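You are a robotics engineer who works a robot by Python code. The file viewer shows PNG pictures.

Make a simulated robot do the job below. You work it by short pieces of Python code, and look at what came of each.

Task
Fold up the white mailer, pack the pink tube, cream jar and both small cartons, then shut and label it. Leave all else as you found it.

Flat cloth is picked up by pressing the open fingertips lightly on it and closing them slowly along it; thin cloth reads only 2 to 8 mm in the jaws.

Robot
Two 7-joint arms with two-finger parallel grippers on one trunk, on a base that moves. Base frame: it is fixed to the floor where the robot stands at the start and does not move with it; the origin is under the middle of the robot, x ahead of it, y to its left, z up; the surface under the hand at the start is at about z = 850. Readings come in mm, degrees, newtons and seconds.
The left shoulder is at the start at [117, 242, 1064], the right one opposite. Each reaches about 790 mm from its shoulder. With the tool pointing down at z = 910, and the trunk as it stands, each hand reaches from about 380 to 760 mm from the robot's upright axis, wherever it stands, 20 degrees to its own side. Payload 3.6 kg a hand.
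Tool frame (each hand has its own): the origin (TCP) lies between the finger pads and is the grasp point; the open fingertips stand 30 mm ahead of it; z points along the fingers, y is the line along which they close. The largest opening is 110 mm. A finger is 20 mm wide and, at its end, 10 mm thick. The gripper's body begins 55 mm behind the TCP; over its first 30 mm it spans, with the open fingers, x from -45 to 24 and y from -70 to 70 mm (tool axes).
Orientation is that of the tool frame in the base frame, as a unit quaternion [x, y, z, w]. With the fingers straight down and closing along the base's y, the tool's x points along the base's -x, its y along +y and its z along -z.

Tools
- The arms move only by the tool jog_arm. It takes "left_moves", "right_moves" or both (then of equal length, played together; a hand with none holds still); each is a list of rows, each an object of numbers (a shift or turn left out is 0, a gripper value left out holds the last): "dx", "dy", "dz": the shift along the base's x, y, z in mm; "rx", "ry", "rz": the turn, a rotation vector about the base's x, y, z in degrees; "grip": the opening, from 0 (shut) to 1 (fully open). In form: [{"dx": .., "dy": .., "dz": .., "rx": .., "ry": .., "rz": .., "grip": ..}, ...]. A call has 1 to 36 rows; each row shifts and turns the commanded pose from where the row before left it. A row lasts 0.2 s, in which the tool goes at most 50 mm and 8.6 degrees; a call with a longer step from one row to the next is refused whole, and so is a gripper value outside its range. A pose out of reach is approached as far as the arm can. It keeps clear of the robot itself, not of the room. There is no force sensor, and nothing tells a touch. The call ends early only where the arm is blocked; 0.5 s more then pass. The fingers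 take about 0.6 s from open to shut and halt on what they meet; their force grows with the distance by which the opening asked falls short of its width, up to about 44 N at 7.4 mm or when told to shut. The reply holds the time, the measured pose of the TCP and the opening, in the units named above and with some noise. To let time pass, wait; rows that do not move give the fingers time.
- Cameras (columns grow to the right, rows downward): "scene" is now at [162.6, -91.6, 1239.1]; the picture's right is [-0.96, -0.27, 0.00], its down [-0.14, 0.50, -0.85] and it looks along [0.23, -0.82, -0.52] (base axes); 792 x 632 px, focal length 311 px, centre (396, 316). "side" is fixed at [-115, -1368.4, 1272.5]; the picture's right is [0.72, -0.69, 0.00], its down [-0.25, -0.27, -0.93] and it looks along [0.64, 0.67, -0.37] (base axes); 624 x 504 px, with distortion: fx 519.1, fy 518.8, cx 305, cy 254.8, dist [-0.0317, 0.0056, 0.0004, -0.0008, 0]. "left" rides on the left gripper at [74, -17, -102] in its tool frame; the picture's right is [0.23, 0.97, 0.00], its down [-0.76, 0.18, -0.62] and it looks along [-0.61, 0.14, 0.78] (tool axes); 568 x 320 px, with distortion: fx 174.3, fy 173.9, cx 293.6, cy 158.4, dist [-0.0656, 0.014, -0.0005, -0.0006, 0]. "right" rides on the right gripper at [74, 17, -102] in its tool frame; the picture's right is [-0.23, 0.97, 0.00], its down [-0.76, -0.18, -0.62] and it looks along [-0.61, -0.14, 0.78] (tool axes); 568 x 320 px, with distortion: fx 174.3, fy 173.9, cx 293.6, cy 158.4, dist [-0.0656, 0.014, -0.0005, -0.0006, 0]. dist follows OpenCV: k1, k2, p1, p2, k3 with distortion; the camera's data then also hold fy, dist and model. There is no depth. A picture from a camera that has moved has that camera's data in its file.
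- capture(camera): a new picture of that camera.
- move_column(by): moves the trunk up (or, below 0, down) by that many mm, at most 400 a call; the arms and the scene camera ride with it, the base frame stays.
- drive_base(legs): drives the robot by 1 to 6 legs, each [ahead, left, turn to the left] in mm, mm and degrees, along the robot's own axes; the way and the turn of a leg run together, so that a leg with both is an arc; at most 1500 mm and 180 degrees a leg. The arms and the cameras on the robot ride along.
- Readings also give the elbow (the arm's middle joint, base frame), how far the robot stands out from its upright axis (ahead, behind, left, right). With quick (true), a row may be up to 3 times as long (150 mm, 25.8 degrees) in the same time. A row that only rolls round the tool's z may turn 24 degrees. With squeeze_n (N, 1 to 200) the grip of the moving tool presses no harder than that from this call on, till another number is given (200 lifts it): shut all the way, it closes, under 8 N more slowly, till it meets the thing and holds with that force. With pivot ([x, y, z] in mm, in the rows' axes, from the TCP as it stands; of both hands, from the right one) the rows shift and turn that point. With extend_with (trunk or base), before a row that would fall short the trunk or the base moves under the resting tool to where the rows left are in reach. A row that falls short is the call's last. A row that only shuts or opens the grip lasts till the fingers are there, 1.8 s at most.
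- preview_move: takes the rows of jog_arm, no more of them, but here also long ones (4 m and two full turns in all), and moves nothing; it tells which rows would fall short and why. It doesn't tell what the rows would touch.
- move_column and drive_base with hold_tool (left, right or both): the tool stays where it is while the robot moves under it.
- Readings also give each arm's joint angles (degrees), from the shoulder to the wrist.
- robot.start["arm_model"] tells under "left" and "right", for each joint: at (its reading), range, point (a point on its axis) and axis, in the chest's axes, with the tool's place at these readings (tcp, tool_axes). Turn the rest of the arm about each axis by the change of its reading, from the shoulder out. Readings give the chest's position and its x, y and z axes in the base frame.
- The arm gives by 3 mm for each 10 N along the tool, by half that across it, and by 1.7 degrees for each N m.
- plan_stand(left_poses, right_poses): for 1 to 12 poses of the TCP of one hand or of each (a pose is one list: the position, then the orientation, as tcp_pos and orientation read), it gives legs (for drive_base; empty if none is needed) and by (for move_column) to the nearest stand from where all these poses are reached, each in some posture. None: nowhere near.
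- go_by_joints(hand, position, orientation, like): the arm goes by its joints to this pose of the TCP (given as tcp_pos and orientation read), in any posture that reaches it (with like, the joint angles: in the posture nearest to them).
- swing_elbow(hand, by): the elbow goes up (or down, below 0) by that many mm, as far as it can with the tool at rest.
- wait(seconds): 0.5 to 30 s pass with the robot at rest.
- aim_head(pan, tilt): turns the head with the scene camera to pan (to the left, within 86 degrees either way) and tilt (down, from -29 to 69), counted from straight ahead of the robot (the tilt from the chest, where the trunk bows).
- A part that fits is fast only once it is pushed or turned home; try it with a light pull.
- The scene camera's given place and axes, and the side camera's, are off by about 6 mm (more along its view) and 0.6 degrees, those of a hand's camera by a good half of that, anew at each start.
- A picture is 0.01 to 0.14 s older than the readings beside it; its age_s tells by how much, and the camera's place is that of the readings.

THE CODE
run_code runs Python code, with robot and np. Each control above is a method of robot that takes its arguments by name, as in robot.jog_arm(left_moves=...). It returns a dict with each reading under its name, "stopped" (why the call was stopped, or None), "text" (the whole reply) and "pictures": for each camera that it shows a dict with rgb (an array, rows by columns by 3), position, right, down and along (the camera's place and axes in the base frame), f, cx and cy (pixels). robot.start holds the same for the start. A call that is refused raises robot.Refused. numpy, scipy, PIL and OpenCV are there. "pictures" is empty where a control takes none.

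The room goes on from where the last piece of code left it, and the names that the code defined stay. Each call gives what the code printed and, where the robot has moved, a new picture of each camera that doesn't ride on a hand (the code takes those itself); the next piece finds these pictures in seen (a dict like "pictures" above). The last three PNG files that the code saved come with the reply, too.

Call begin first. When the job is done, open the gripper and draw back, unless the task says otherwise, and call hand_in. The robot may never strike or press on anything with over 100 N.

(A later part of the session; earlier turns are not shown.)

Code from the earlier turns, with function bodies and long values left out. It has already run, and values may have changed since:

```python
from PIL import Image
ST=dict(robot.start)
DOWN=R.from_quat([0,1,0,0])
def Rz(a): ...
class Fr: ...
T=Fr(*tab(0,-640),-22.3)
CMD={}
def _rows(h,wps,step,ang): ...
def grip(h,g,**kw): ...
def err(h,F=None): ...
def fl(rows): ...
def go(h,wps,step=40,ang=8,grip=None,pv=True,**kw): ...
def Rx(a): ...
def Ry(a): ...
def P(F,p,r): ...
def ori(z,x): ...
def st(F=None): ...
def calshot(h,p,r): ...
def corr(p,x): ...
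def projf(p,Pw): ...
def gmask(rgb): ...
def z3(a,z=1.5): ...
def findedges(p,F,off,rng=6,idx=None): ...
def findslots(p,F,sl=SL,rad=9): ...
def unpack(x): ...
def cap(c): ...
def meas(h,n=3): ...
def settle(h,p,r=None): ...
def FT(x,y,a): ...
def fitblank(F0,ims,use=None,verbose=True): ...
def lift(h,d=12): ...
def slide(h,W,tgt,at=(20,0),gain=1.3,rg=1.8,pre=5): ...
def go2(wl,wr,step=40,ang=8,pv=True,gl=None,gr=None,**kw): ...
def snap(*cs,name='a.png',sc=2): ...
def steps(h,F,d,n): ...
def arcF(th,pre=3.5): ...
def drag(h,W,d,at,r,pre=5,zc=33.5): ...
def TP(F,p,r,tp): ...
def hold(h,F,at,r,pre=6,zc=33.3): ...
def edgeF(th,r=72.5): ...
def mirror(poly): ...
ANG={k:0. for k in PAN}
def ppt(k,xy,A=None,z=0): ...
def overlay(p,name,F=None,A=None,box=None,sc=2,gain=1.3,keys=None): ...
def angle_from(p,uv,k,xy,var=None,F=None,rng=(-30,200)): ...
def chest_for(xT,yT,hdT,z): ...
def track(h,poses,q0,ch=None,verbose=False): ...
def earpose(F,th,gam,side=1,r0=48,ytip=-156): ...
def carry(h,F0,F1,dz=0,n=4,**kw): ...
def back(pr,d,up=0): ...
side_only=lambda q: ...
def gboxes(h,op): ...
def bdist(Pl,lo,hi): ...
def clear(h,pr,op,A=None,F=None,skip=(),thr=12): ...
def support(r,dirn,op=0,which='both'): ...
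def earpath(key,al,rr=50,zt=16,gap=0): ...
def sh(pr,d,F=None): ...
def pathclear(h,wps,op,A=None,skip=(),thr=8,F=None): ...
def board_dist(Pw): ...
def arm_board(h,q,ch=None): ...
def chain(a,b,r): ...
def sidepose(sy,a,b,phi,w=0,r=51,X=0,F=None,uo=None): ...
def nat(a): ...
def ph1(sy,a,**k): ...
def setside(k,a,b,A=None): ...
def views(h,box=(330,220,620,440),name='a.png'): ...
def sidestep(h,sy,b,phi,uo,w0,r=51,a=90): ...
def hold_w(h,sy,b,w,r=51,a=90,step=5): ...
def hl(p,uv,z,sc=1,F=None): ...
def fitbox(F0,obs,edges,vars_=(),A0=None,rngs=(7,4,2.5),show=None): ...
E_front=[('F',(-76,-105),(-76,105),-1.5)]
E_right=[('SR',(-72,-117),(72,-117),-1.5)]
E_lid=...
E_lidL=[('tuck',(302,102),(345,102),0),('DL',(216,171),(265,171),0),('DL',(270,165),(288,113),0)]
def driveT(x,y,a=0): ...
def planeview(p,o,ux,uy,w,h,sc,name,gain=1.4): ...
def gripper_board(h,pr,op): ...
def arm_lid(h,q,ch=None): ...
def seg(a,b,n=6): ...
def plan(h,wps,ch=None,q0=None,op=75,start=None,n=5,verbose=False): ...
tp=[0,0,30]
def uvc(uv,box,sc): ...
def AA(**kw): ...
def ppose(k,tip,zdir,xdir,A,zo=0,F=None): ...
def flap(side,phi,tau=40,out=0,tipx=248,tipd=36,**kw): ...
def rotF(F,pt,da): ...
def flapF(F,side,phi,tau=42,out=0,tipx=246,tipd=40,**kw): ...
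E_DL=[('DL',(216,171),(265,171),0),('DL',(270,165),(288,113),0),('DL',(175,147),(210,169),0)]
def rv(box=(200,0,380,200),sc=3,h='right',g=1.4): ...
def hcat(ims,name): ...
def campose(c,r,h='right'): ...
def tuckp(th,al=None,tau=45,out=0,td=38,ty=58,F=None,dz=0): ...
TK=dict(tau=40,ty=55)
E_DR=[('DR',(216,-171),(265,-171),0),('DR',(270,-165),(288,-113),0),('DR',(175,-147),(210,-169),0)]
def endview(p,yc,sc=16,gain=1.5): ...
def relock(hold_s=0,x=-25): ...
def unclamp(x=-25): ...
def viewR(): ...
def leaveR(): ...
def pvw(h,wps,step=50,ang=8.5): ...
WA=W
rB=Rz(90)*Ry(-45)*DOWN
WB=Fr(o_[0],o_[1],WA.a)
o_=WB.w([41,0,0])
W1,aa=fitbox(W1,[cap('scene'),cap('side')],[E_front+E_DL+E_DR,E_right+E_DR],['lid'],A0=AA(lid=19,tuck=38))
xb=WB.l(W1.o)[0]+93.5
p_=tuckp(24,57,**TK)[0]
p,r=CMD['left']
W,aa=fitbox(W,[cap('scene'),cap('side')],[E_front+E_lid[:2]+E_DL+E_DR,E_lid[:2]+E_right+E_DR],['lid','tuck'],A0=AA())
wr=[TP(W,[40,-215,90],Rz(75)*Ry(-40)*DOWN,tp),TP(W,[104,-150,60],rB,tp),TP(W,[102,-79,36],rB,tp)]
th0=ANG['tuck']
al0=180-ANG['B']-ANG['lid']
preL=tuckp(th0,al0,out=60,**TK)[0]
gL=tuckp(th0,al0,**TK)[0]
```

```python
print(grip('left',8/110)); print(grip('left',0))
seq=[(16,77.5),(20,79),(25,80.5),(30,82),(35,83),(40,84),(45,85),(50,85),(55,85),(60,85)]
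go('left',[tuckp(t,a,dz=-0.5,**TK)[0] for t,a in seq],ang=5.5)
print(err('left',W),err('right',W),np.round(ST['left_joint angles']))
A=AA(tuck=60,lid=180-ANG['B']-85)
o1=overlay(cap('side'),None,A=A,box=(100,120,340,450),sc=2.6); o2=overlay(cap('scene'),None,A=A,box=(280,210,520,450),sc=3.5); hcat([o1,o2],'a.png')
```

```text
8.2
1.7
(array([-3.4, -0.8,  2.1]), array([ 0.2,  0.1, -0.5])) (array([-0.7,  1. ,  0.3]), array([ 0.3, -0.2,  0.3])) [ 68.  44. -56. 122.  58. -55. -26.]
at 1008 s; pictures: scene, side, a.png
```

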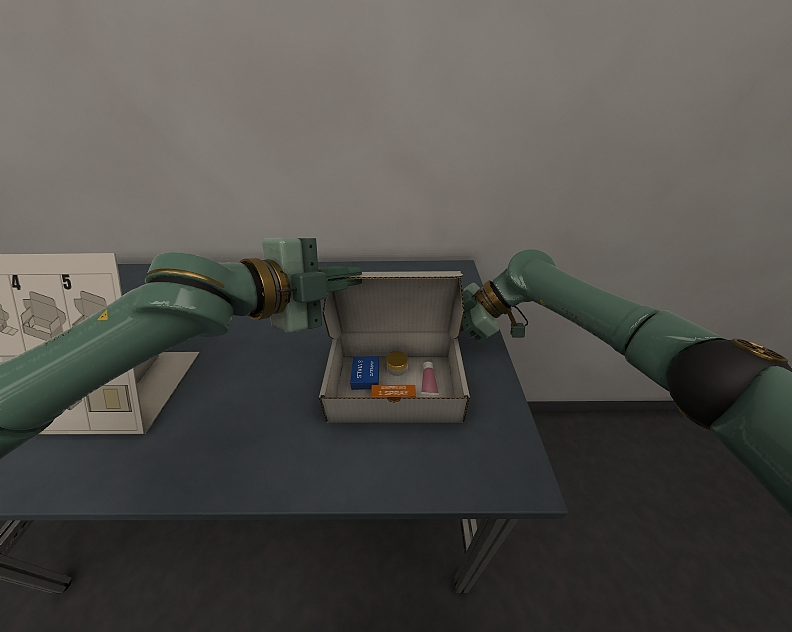

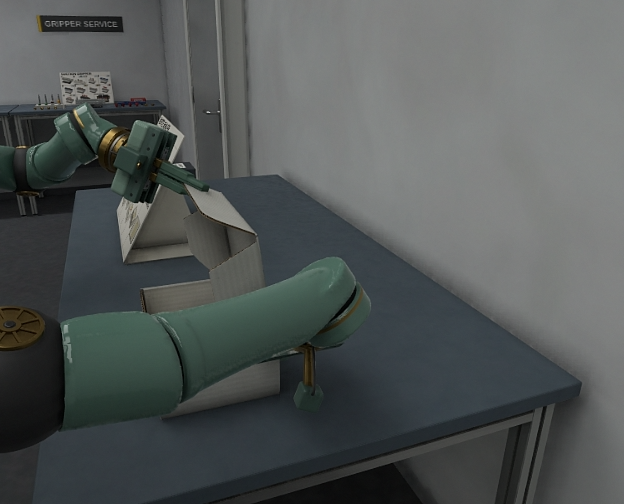

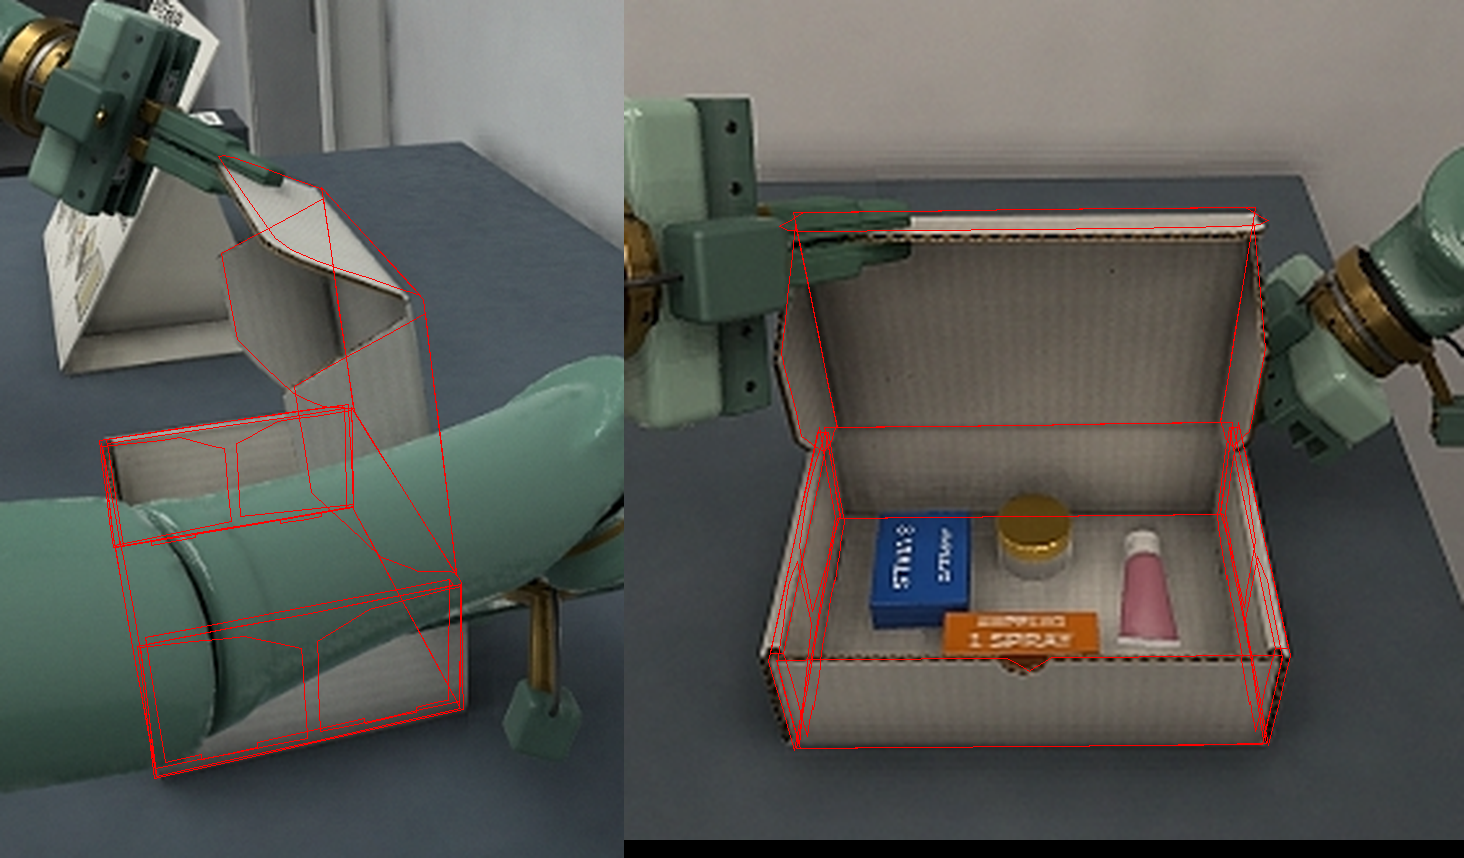

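```python
seq=[(t,85) for t in range(65,101,5)]
go('left',[tuckp(t,a,dz=-0.5,**TK)[0] for t,a in seq],ang=5.5)
print(err('left',W),err('right',W),np.round(ST['left_joint angles']),T.l(ST['left_elbow']).round())
A=AA(tuck=100,lid=180-ANG['B']-85)
o1=overlay(cap('side'),None,A=A,box=(100,120,340,450),sc=2.6); o2=overlay(cap('scene'),None,A=A,box=(280,210,520,450),sc=3.5); hcat([o1,o2],'a.png')
seq=[(92,83),(85,79),(79,75),(74,70),(70,65),(66,60),(63,55)]
go('left',[tuckp(t,a,dz=-0.5,**TK)[0] for t,a in seq],step=12)
print(err('left',W),err('right',W),np.round(ST['left_joint angles']),T.l(ST['left_elbow']).round())
A=AA(tuck=63,lid=180-ANG['B']-55)
o1=overlay(cap('side'),None,A=A,box=(100,120,340,450),sc=2.6); o2=overlay(cap('scene'),None,A=A,box=(280,210,520,450),sc=3.5); hcat([o1,o2],'b.png')
```

```text
(array([-1.5, -0.7,  2.7]), array([ 0. , -0.1, -0.7])) (array([-0.9,  1. ,  0.3]), array([ 0.3, -0.3,  0.1])) [ 37.  35. -43. 117.  -6. -14. -43.] [-118.  397.   96.]
(array([-2.3, -0.7,  0.8]), array([ 0.2, -0.1,  0.2])) (array([-0.8,  1.1,  0.3]), array([ 0.3, -0.3,  0.1])) [ 26.  40. -43. 132.  -6. -27. -37.] [-167.  422.   88.]
at 1013 s; pictures: scene, side, a.png, b.png
```

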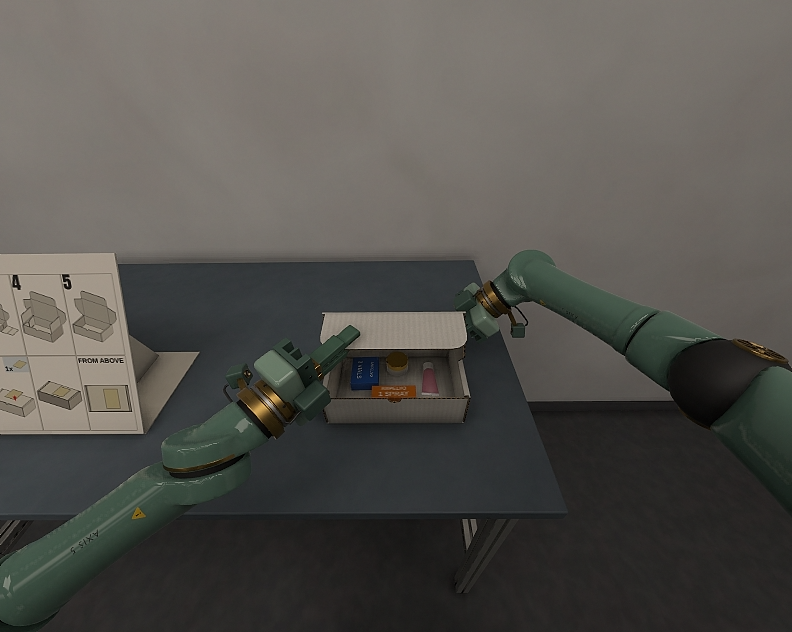

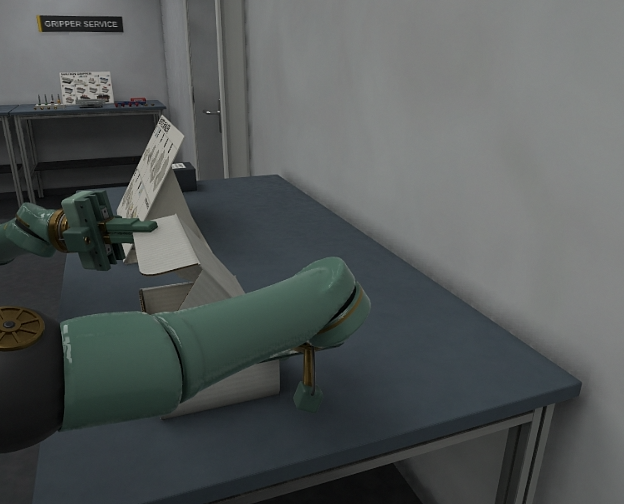

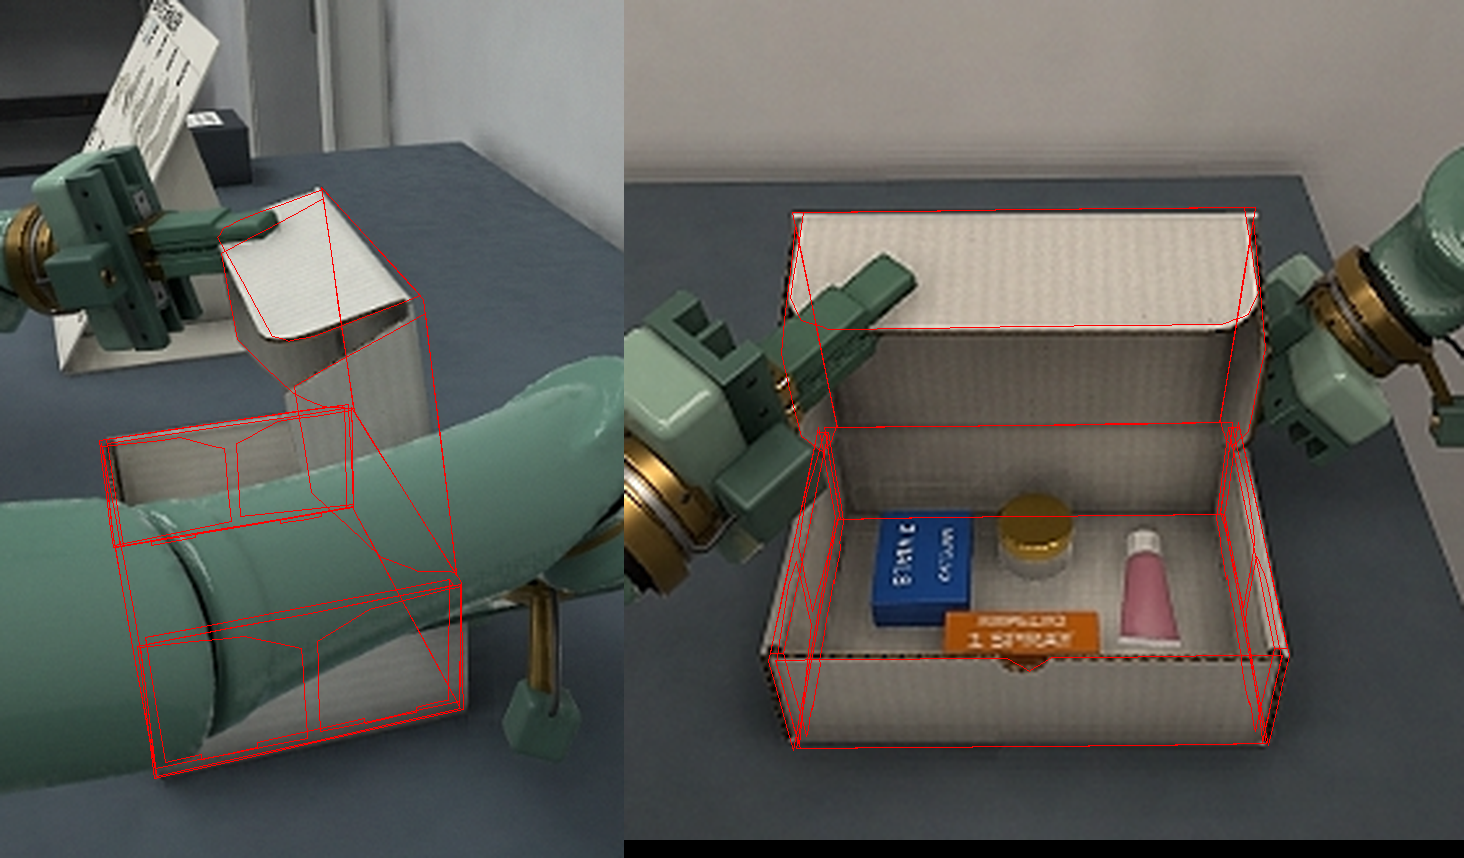

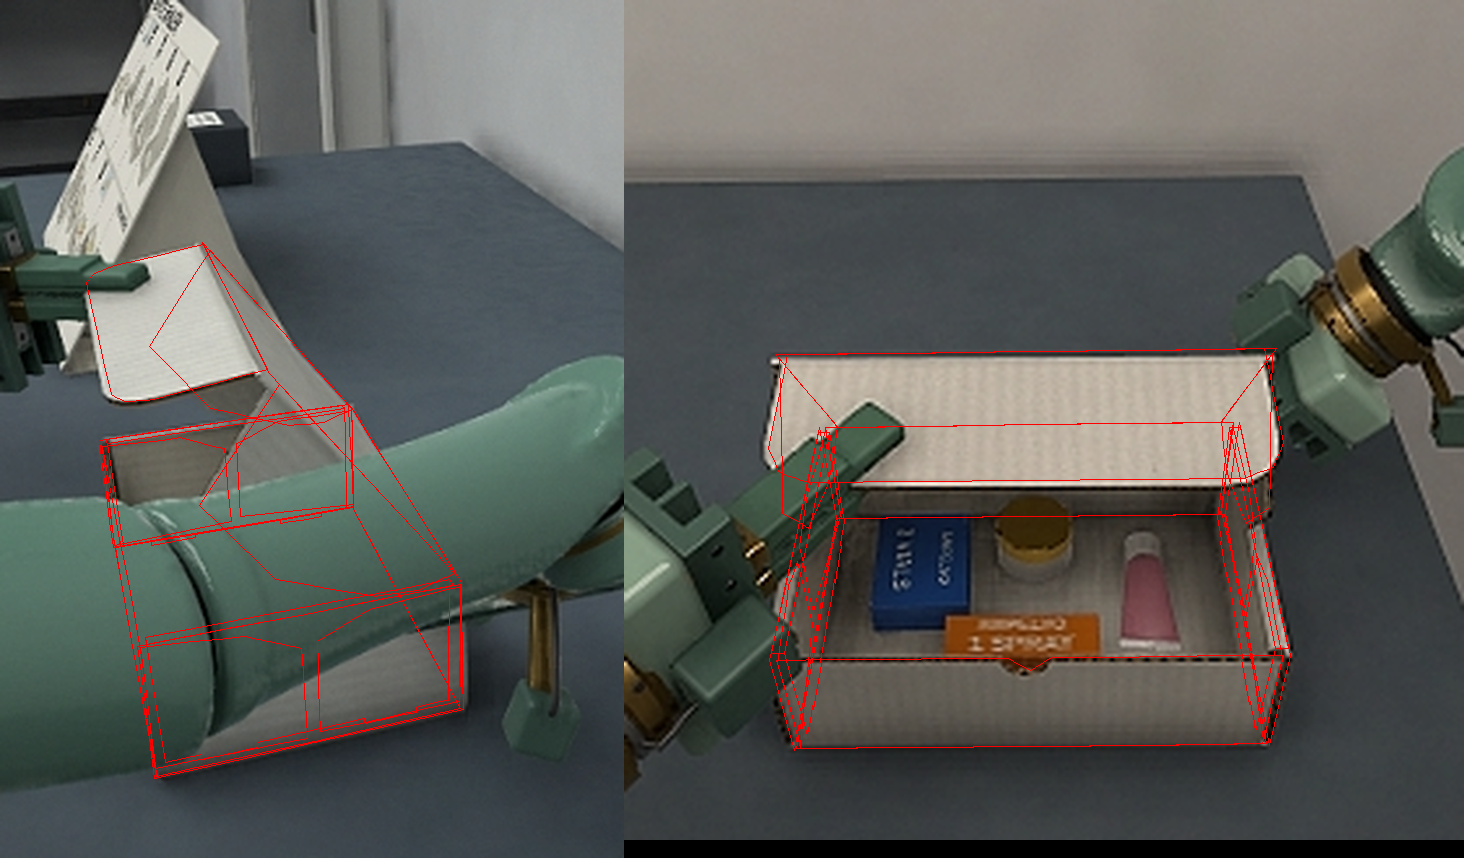

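```python
seq=[(59,50),(55,44),(51,38),(47,33)]
for t,a in seq:
    pr,A=tuckp(t,a,**TK); print(clear('left',pr,3,A,skip=[('tuck','t'),('tuck','f')],thr=30))
print(plan('left',[tuckp(t,a,**TK)[0] for t,a in seq],op=3,n=2,verbose=True))
go('left',[tuckp(t,a,dz=-0.5,**TK)[0] for t,a in seq],step=10)
print(err('left',W),err('right',W),np.round(ST['left_joint angles']),T.l(ST['left_elbow']).round())
A=AA(tuck=47,lid=180-ANG['B']-33)
o1=overlay(cap('side'),None,A=A,box=(60,180,340,450),sc=2.6); o2=overlay(cap('scene'),None,A=A,box=(280,210,520,450),sc=3.5); hcat([o1,o2],'a.png')
hcat([overlay(cap('left'),None,A=A,sc=1.5),overlay(cap('right'),None,A=A,sc=1.5)],'b.png')
```

```text
[]
[]
[]
[]
[ 22.  39. -42. 132. -10. -24. -37.] 12 [-182.  419.   82.]
[ 17.  38. -39. 131. -16. -19. -39.] 13 [-203.  412.   71.]
[ 12.  35. -37. 130. -23. -14. -41.] 14 [-226.  403.   61.]
[  8.  34. -35. 129. -27.  -9. -42.] 15 [-243.  395.   54.]
(12, 205, (198, 'cam'), 20, array([  8.,  34., -35., 129., -27.,  -9., -42.]))
(array([-2.2, -0.5,  1.1]), array([-0.1, -0.1, -0.1])) (array([-1.1,  1.1,  0.3]), array([ 0.3, -0.3,  0.1])) [  7.  34. -35. 130. -26.  -9. -43.] [-245.  394.   56.]
at 1015 s; pictures: scene, side, a.png, b.png
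```

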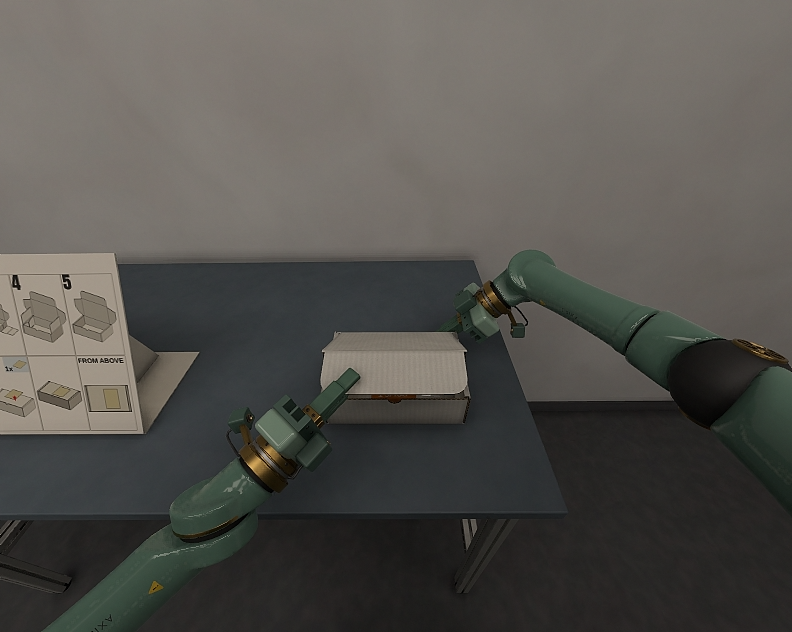

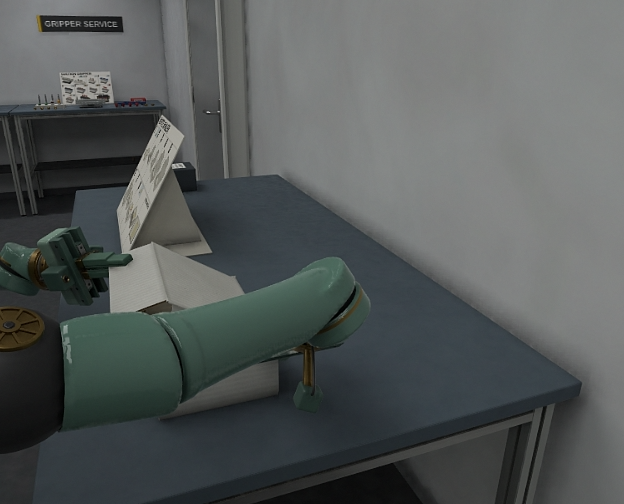

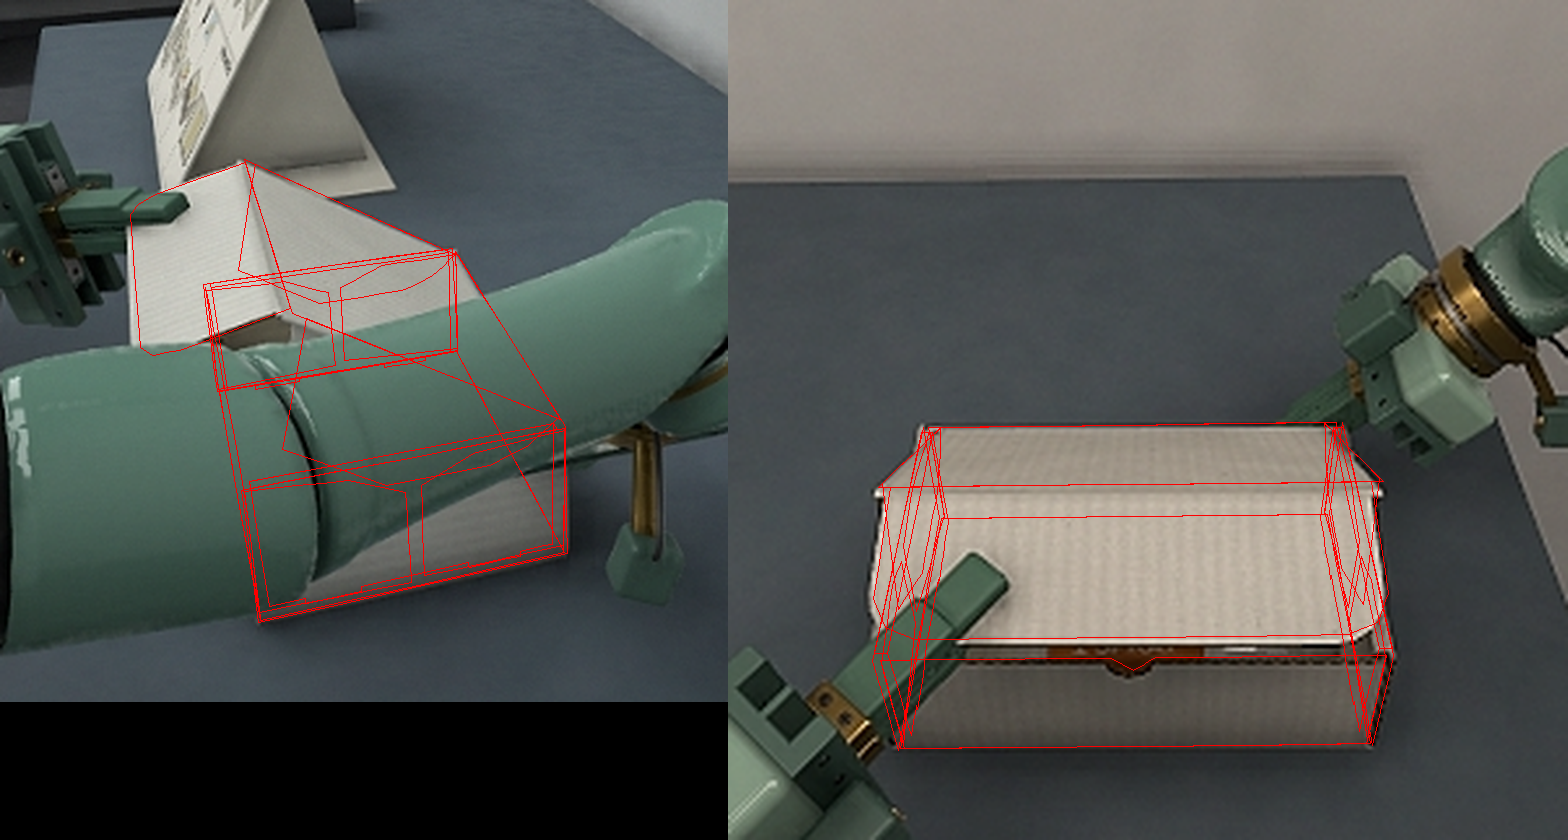

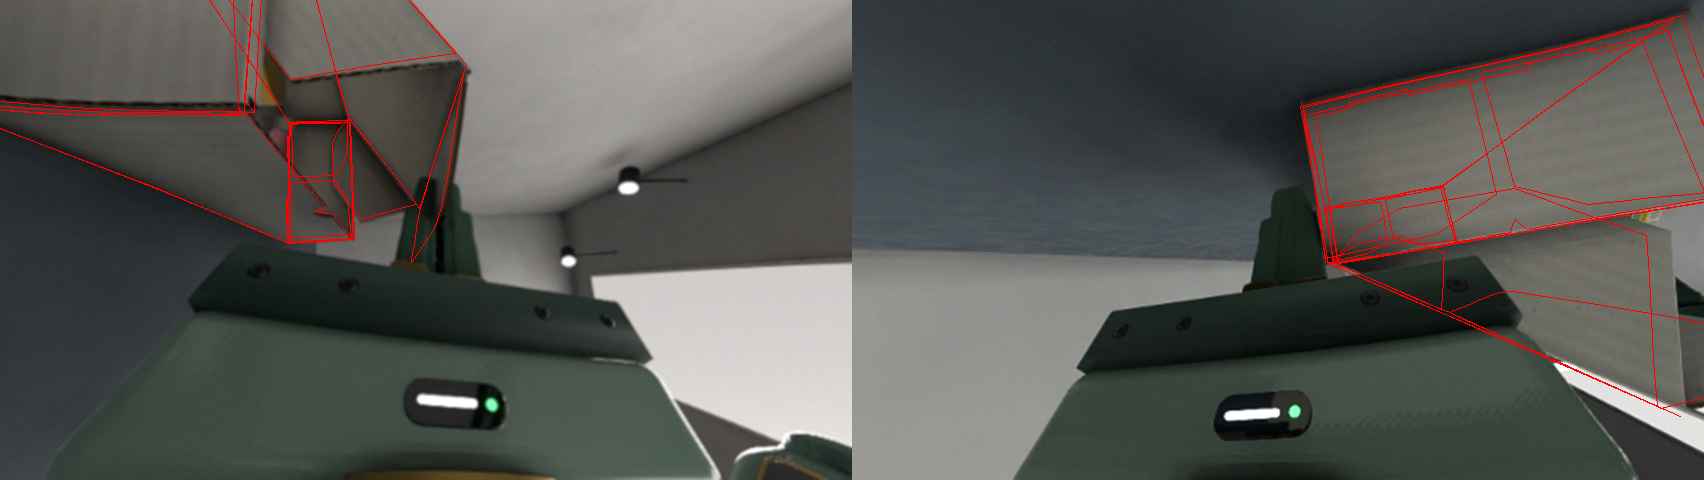

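```python
seq=[(51,38),(55,45),(58,52),(59,56)]
go('left',[tuckp(t,a,**TK)[0] for t,a in seq],step=12)
print(grip('left',40/110))
go('left',[tuckp(59,56,out=60,**TK)[0]],step=20)
ps=cap('scene'); pd=cap('side'); pL=cap('left')
W,aa=fitbox(W,[ps,pd,pL],[E_front+E_lid[:2]+E_lidL[:1]+[('lid',(297,-95),(297,95),0)],E_lid[:2]+E_lidL[:1],E_DL+E_lidL[:1]],['lid','tuck'],A0=AA(lid=33,tuck=59),rngs=(10,5,2.5)); WBOX=W; ANG.update(aa)
o1=overlay(pd,None,box=(60,150,340,450),sc=2.6); o2=overlay(ps,None,box=(280,210,520,450),sc=3.5); hcat([o1,o2],'a.png')
overlay(pL,'b.png',sc=2)
```

```text
40.1
box at T [201.9  -7.6] -1.64 {'lid': np.float64(35.8), 'tuck': np.float64(55.5)} [64, 24, 1] med 0.26
at 1019 s; pictures: scene, side, a.png, b.png
```

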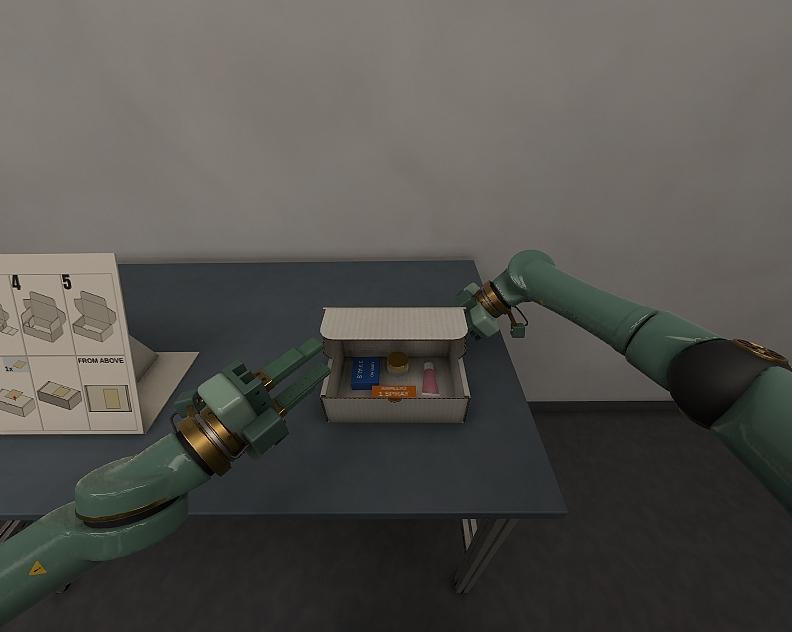

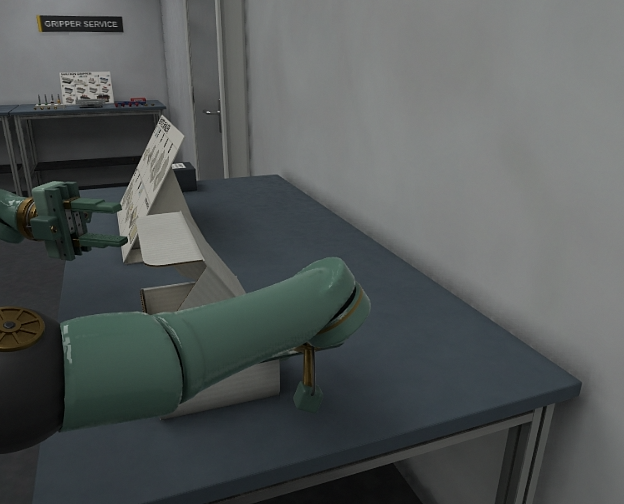

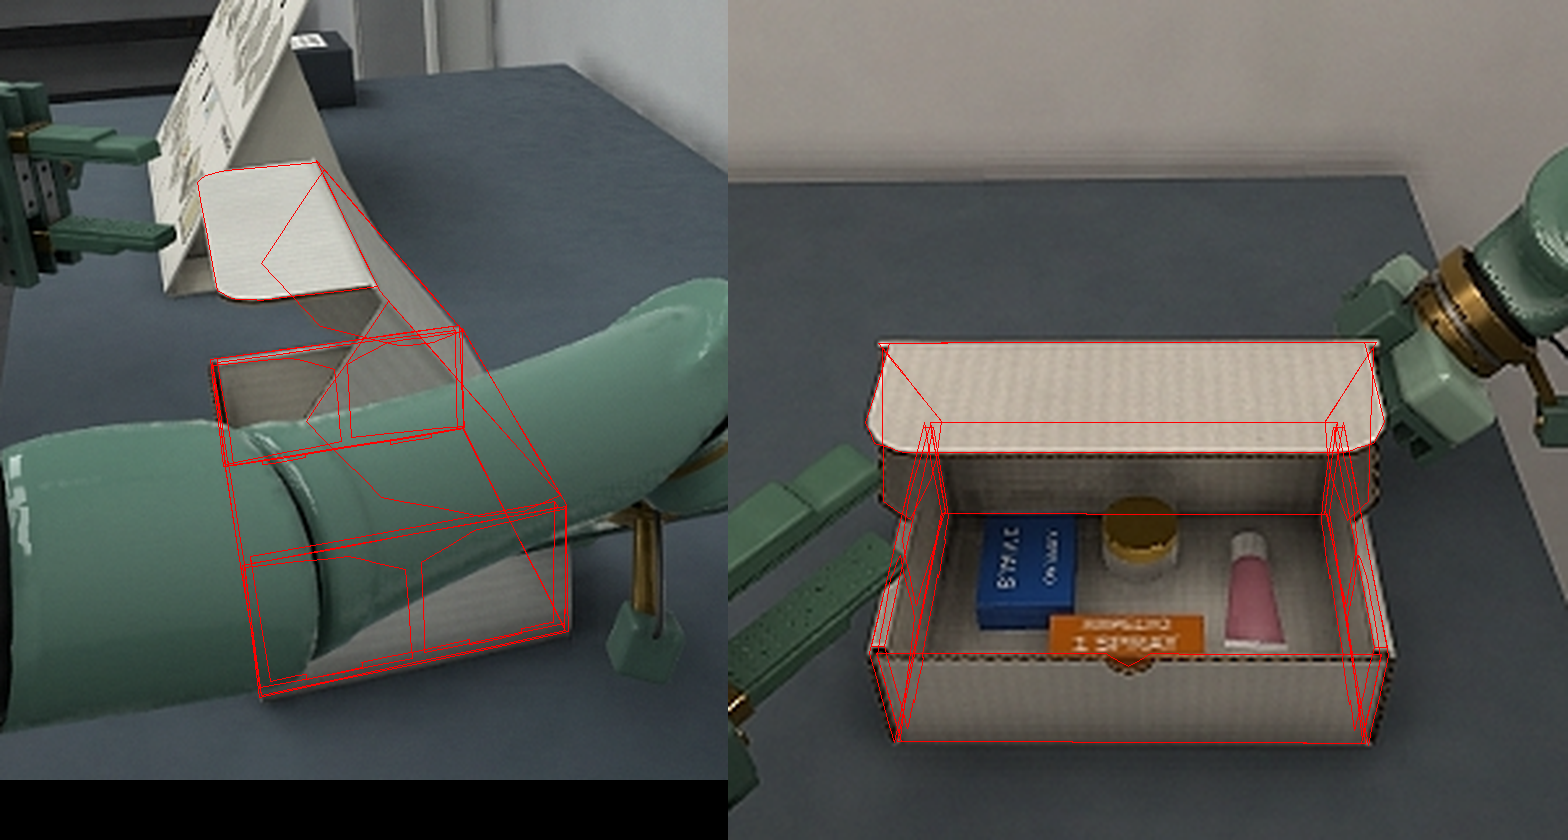

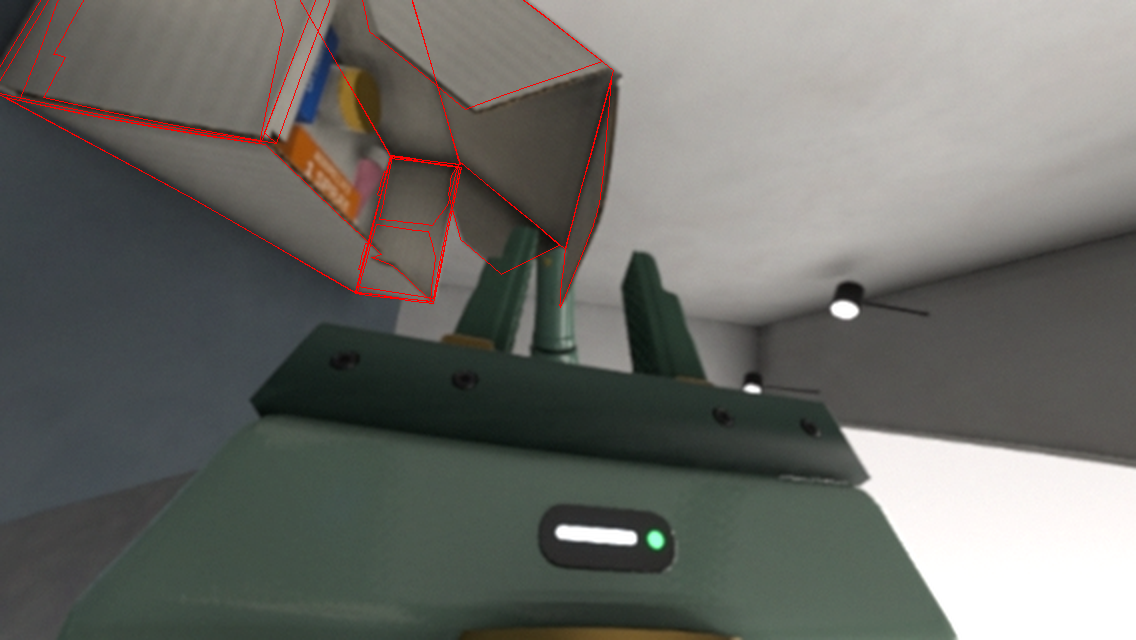

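```python
WO=49.0
def push(al,th,s=42,y=-80,grel=32,off=0,F=None):
    A=AA(tuck=th,lid=180-ANG['B']-al); g=np.radians(al+grel)
    c=ppt('tuck',(297+s,y),A,-1.35-off)[0]
    return TP(F or W,c,ori([np.cos(g),0,-np.sin(g)],[0,1,0]),[0,-WO/2,30]),A
SEQ=[(56,56),(52,60),(48,65),(45,70),(42,76),(40,82),(38,88),(37,94),(36,100),(34,104),(31,106),(28,106),(25,106),(22,106),(20,106)]
st0=push(56,56,off=25)[0]
app=[TP(W,[-110,140,240],Rz(-50)*Ry(-60)*DOWN,tp),TP(W,[-70,90,270],Rz(-75)*Ry(-30)*DOWN,tp),sh(st0,[0,30,15]),st0]
print(plan('left',app+[push(*s)[0] for s in SEQ[::3]+SEQ[-1:]],op=WO,n=3,verbose=True))
print(pathclear('left',app,WO,thr=20))
for s in SEQ:
    pr,A=push(*s); tip=ppt('tuck',(365,0),A,-1.35)[0]; print(s,tip.round(1),clear('left',pr,WO,A,thr=8))
```

```text
[ 29.  57. -28. 144.  46. -60.   5.] -61 [-173.  489.  161.]
[ 46.  64. -23. 143.  94. -68.  35.] 1 [-150.  511.  222.]
[ 77.  53. -45. 128. 116. -89.  32.] 16 [-65. 473. 265.]
[  98.   41.  -62.  109.  135. -104.   26.] 29 [ -9. 422. 331.]
[ 109.   22.  -77.   92.  137. -111.   25.] 27 [ 34. 324. 381.]
[ 113.   -2.  -85.   64.  142. -123.   19.] 21 [ 39. 195. 403.]
[ 112.   -5.  -84.   62.  140. -123.   19.] 18 [ 39. 180. 396.]
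[ 111.   -8.  -83.   59.  138. -124.   19.] 15 [ 37. 164. 389.]
[ 109.   -7.  -83.   60.  137. -123.   19.] 16 [ 39. 166. 380.]
[ 108.   -7.  -84.   61.  135. -121.   19.] 16 [ 41. 168. 373.]
[ 107.   -4.  -86.   72.  127. -115.   22.] 19 [ 45. 186. 369.]
[ 107.   -2.  -89.   81.  120. -110.   27.] 21 [ 47. 197. 367.]
[ 106.   -1.  -90.   85.  115. -108.   29.] 22 [ 48. 201. 361.]
[ 105.   -1.  -92.   89.  110. -106.   32.] 22 [ 49. 203. 354.]
[ 104.   -0.  -92.   90.  106. -106.   33.] 23 [ 50. 204. 348.]
[ 103.   -0.  -93.   91.  103. -106.   34.] 23 [ 50. 204. 342.]
[ 102.   -0.  -95.   95.   97. -106.   39.] 23 [ 51. 205. 335.]
[ 100.   -0.  -97.   98.   91. -107.   43.] 23 [ 51. 204. 326.]
[  99.   -1.  -97.  100.   88. -108.   46.] 22 [ 51. 204. 319.]
[  98.   -1.  -98.  101.   85. -110.   49.] 22 [ 50. 202. 312.]
(-61, 166, (210, 'cam'), -52, array([  98.,   -1.,  -98.,  101.,   85., -110.,   49.]))
{}
(56, 56) [-72.5   0.  198.2] [('lid', 'tipA', 8), ('tuck', 'tipA', 8), ('tuck', 'tipB', 1)]
(52, 60) [-80.4   0.  182.7] [('lid', 'tipA', 6), ('tuck', 'tipA', 7), ('tuck', 'tipB', 1)]
(48, 65) [-86.2   0.  165.6] [('lid', 'tipA', 4), ('tuck', 'tipA', 7), ('tuck', 'tipB', 2)]
(45, 70) [-88.6   0.  151.3] [('lid', 'tipA', 3), ('tuck', 'tipA', 8), ('tuck', 'tipB', 2)]
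(42, 76) [-88.9   0.  136.3] [('lid', 'tipA', 2), ('tuck', 'tipB', 2)]
(40, 82) [-86.6   0.  124.8] [('lid', 'tipA', 1), ('tuck', 'tipB', 2)]
(38, 88) [-83.1   0.  114.1] [('lid', 'tipA', 0), ('tuck', 'tipB', 2)]
(37, 94) [-78.1   0.  106.9] [('lid', 'tipA', 0), ('tuck', 'tipB', 2)]
(36, 100) [-72.5   0.  100.6] [('lid', 'tipA', 1), ('tuck', 'tipB', 2)]
(34, 104) [-69.    0.   93.5] [('lid', 'tipA', 1), ('tuck', 'tipB', 2)]
(31, 106) [-67.5   0.   85.1] [('lid', 'tipA', 2), ('tuck', 'tipB', 2)]
(28, 106) [-67.9   0.   77.4] [('lid', 'tipA', 2), ('tuck', 'tipB', 2)]
(25, 106) [-67.9   0.   69.8] [('lid', 'tipA', 2), ('tuck', 'tipB', 2)]
(22, 106) [-67.4   0.   62.1] [('lid', 'tipA', 2), ('tuck', 'tipB', 2)]
(20, 106) [-66.9   0.   57. ] [('F', 'tipB', 4), ('lid', 'tipA', 2), ('tuck', 'tipB', 2)]
at 1019 s; pictures: none, as the robot has not moved
```

```python
a0=CMD['left']
app=[TP(W,[-95,105,245],W.R.inv()*tuckp(50,62,**TK)[0][1],tp),TP(W,[-40,70,290],W.R.inv()*tuckp(25,75,**TK)[0][1],tp),TP(W,[-25,20,280],Rz(-80)*Ry(-25)*DOWN,tp),sh(st0,[0,20,10]),st0]
m=plan('left',app,op=WO,n=3,verbose=True); print(m,pathclear('left',app,WO,thr=20))
if m[0]>3:
    go('left',app,grip=WO/110); print(err('left',W),ST['left_opening'])
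    ps=cap('scene'); pL=cap('left')
    hcat([overlay(ps,None,box=(280,210,520,450),sc=3),overlay(pL,None,sc=1.7)],'a.png')
```

```text
[ 28.  58. -38. 144.  16. -40. -25.] -29 [-179.  489.  159.]
[ 40.  63. -39. 144.  36. -47. -21.] -52 [-159.  505.  200.]
[ 67.  55. -46. 140.  73. -67. -15.] 4 [-84. 479. 236.]
[ 85.  47. -53. 124. 100. -78. -10.] 20 [-33. 447. 284.]
[ 99.  36. -64. 109. 117. -92.   7.] 35 [  6. 399. 336.]
[ 106.   24.  -72.   88.  136. -106.   19.] 28 [ 31. 338. 371.]
[ 110.   11.  -78.   78.  138. -114.   20.] 26 [ 43. 268. 390.]
[ 112.   -4.  -84.   63.  141. -123.   19.] 19 [ 39. 185. 398.]
[ 112.   -6.  -84.   61.  140. -124.   19.] 17 [ 38. 175. 393.]
[ 111.   -8.  -83.   59.  138. -124.   19.] 15 [ 37. 164. 388.]
(-52, 171, (197, 'cam'), -8, array([ 111.,   -8.,  -83.,   59.,  138., -124.,   19.])) {}
at 1019 s; pictures: none, as the robot has not moved
```

```python
r0=W.R.inv()*a0[1]
app=[TP(W,[-95,150,185],r0,tp),TP(W,[-30,160,215],W.R.inv()*tuckp(50,66,**TK)[0][1],tp),TP(W,[-10,120,280],W.R.inv()*tuckp(25,75,**TK)[0][1],tp),TP(W,[-25,20,280],Rz(-80)*Ry(-25)*DOWN,tp),sh(st0,[0,20,10]),st0]
m=plan('left',app,op=WO,n=3,verbose=True); print(m,pathclear('left',app,WO,thr=20))
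if m[0]>3 and m[1]>40:
    go('left',app,grip=WO/110); print(err('left',W),ST['left_opening'],np.round(ST['left_joint angles']))
    ps=cap('scene'); pL=cap('left')
    hcat([overlay(ps,None,box=(280,210,520,450),sc=3),overlay(pL,None,sc=1.7)],'a.png')
```

```text
[ 11.  56. -29. 142.  -6. -22. -28.] 2 [-229.  487.  139.]
[  3.  60. -20. 140.  -9. -14. -25.] 4 [-252.  500.  156.]
[ 27.  69. -36. 138.  10. -21. -21.] 6 [-199.  521.  210.]
[ 56.  72. -56. 133.  39. -24. -30.] 11 [-163.  525.  254.]
[ 80.  66. -65. 128.  79. -44. -33.] 16 [-115.  511.  287.]
[ 93.  56. -66. 117. 107. -64. -27.] 27 [-66. 481. 314.]
[103.  41. -71. 106. 120. -85.  -1.] 38 [ -8. 419. 352.]
[ 108.   25.  -74.   88.  137. -103.   18.] 27 [ 29. 341. 379.]
[ 111.   11.  -79.   78.  138. -113.   20.] 26 [ 43. 269. 392.]
[ 112.   -4.  -84.   63.  141. -123.   19.] 19 [ 39. 185. 398.]
[ 112.   -6.  -84.   61.  140. -124.   19.] 17 [ 38. 175. 393.]
[ 111.   -8.  -83.   59.  138. -124.   19.] 15 [ 37. 164. 388.]
(2, 116, (119, 'cam'), 2, array([ 111.,   -8.,  -83.,   59.,  138., -124.,   19.])) {}
at 1019 s; pictures: none, as the robot has not moved
```

```python
app[0]=TP(W,[-82,155,187],r0,tp)
print(pathclear('left',app,40,thr=20))
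go('left',app[:2]); go('left',app[2:],grip=WO/110); print(err('left',W),ST['left_opening'],np.round(ST['left_joint angles']))
ps=cap('scene'); pL=cap('left')
hcat([overlay(ps,None,box=(280,210,520,450),sc=3),overlay(pL,None,sc=1.7)],'a.png')
```

```text
{}
(array([-1.5, -2.5, -1.1]), array([0. , 0.3, 0. ])) 49.0 [ 117.   -8.  -94.   59.  144. -114.   13.]
at 1024 s; pictures: scene, side, a.png
```

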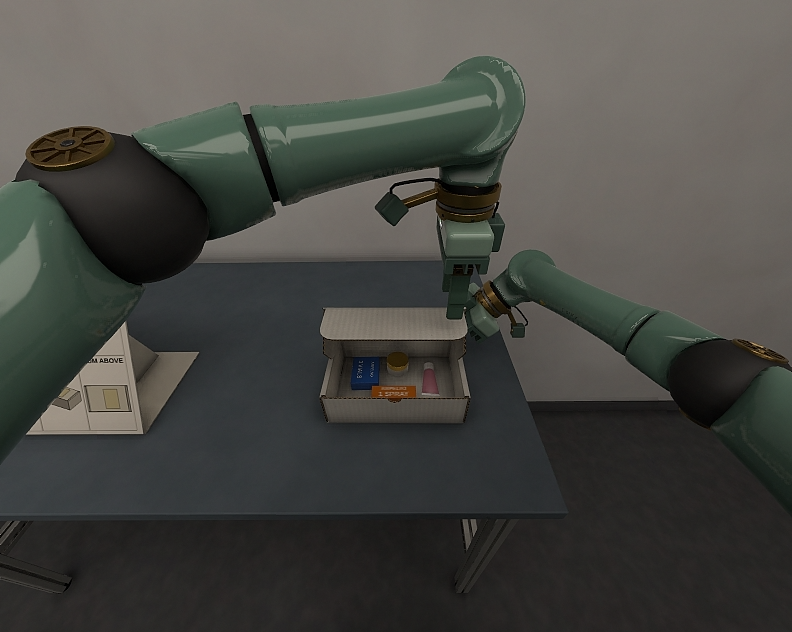

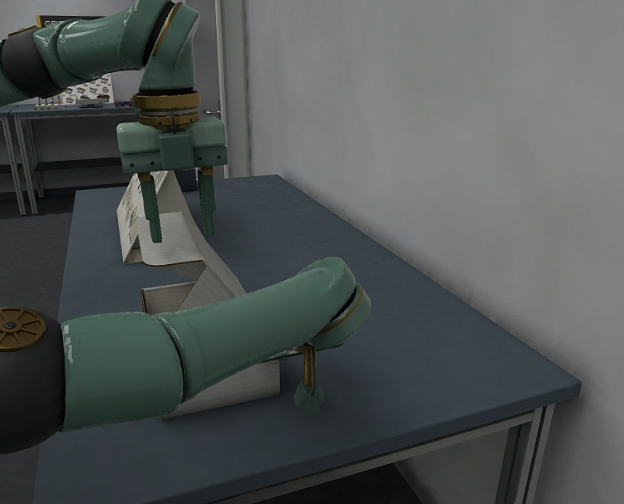

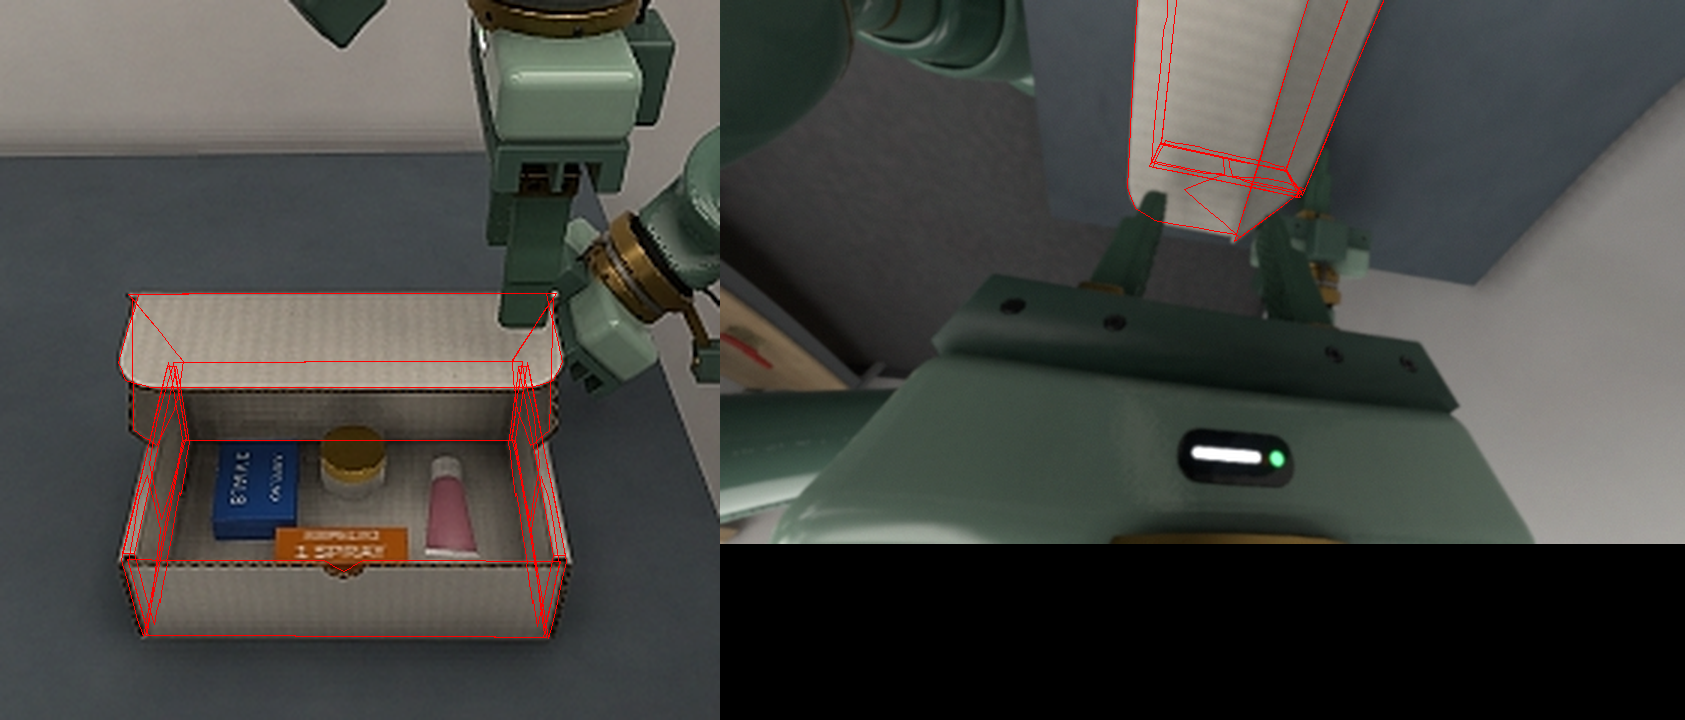

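```python
def look(A,name='a.png'):
    ps=cap('scene'); pL=cap('left'); pR=cap('right'); pd=cap('side')
    ks=['F','lid','tuck','SR','SL']
    top=[overlay(ps,None,A=A,box=(290,270,500,440),sc=4,keys=ks),overlay(pd,None,A=A,box=(100,200,290,370),sc=4,keys=ks)]
    bot=[overlay(pL,None,A=A,sc=1.4,keys=ks),overlay(pR,None,A=A,sc=1.4,keys=ks)]
    o=Image.new('RGB',(1600,680+448)); o.paste(top[0],(0,0)); o.paste(top[1],(840,0)); o.paste(bot[0],(0,680)); o.paste(bot[1],(800,680)); o.save(name)
go('left',[push(56,56,off=3)[0]],step=10)
go('left',[push(*s)[0] for s in SEQ[:7]],step=6)
print(err('left',W),err('right',W)); look(push(*SEQ[6])[1])
```

```text
(array([-1.8, -1.1, -0. ]), array([-0. ,  0.6,  0.3])) (array([-0.1,  0.7,  0.5]), array([0.1, 0. , 0.1]))
at 1028 s; pictures: scene, side, a.png
```

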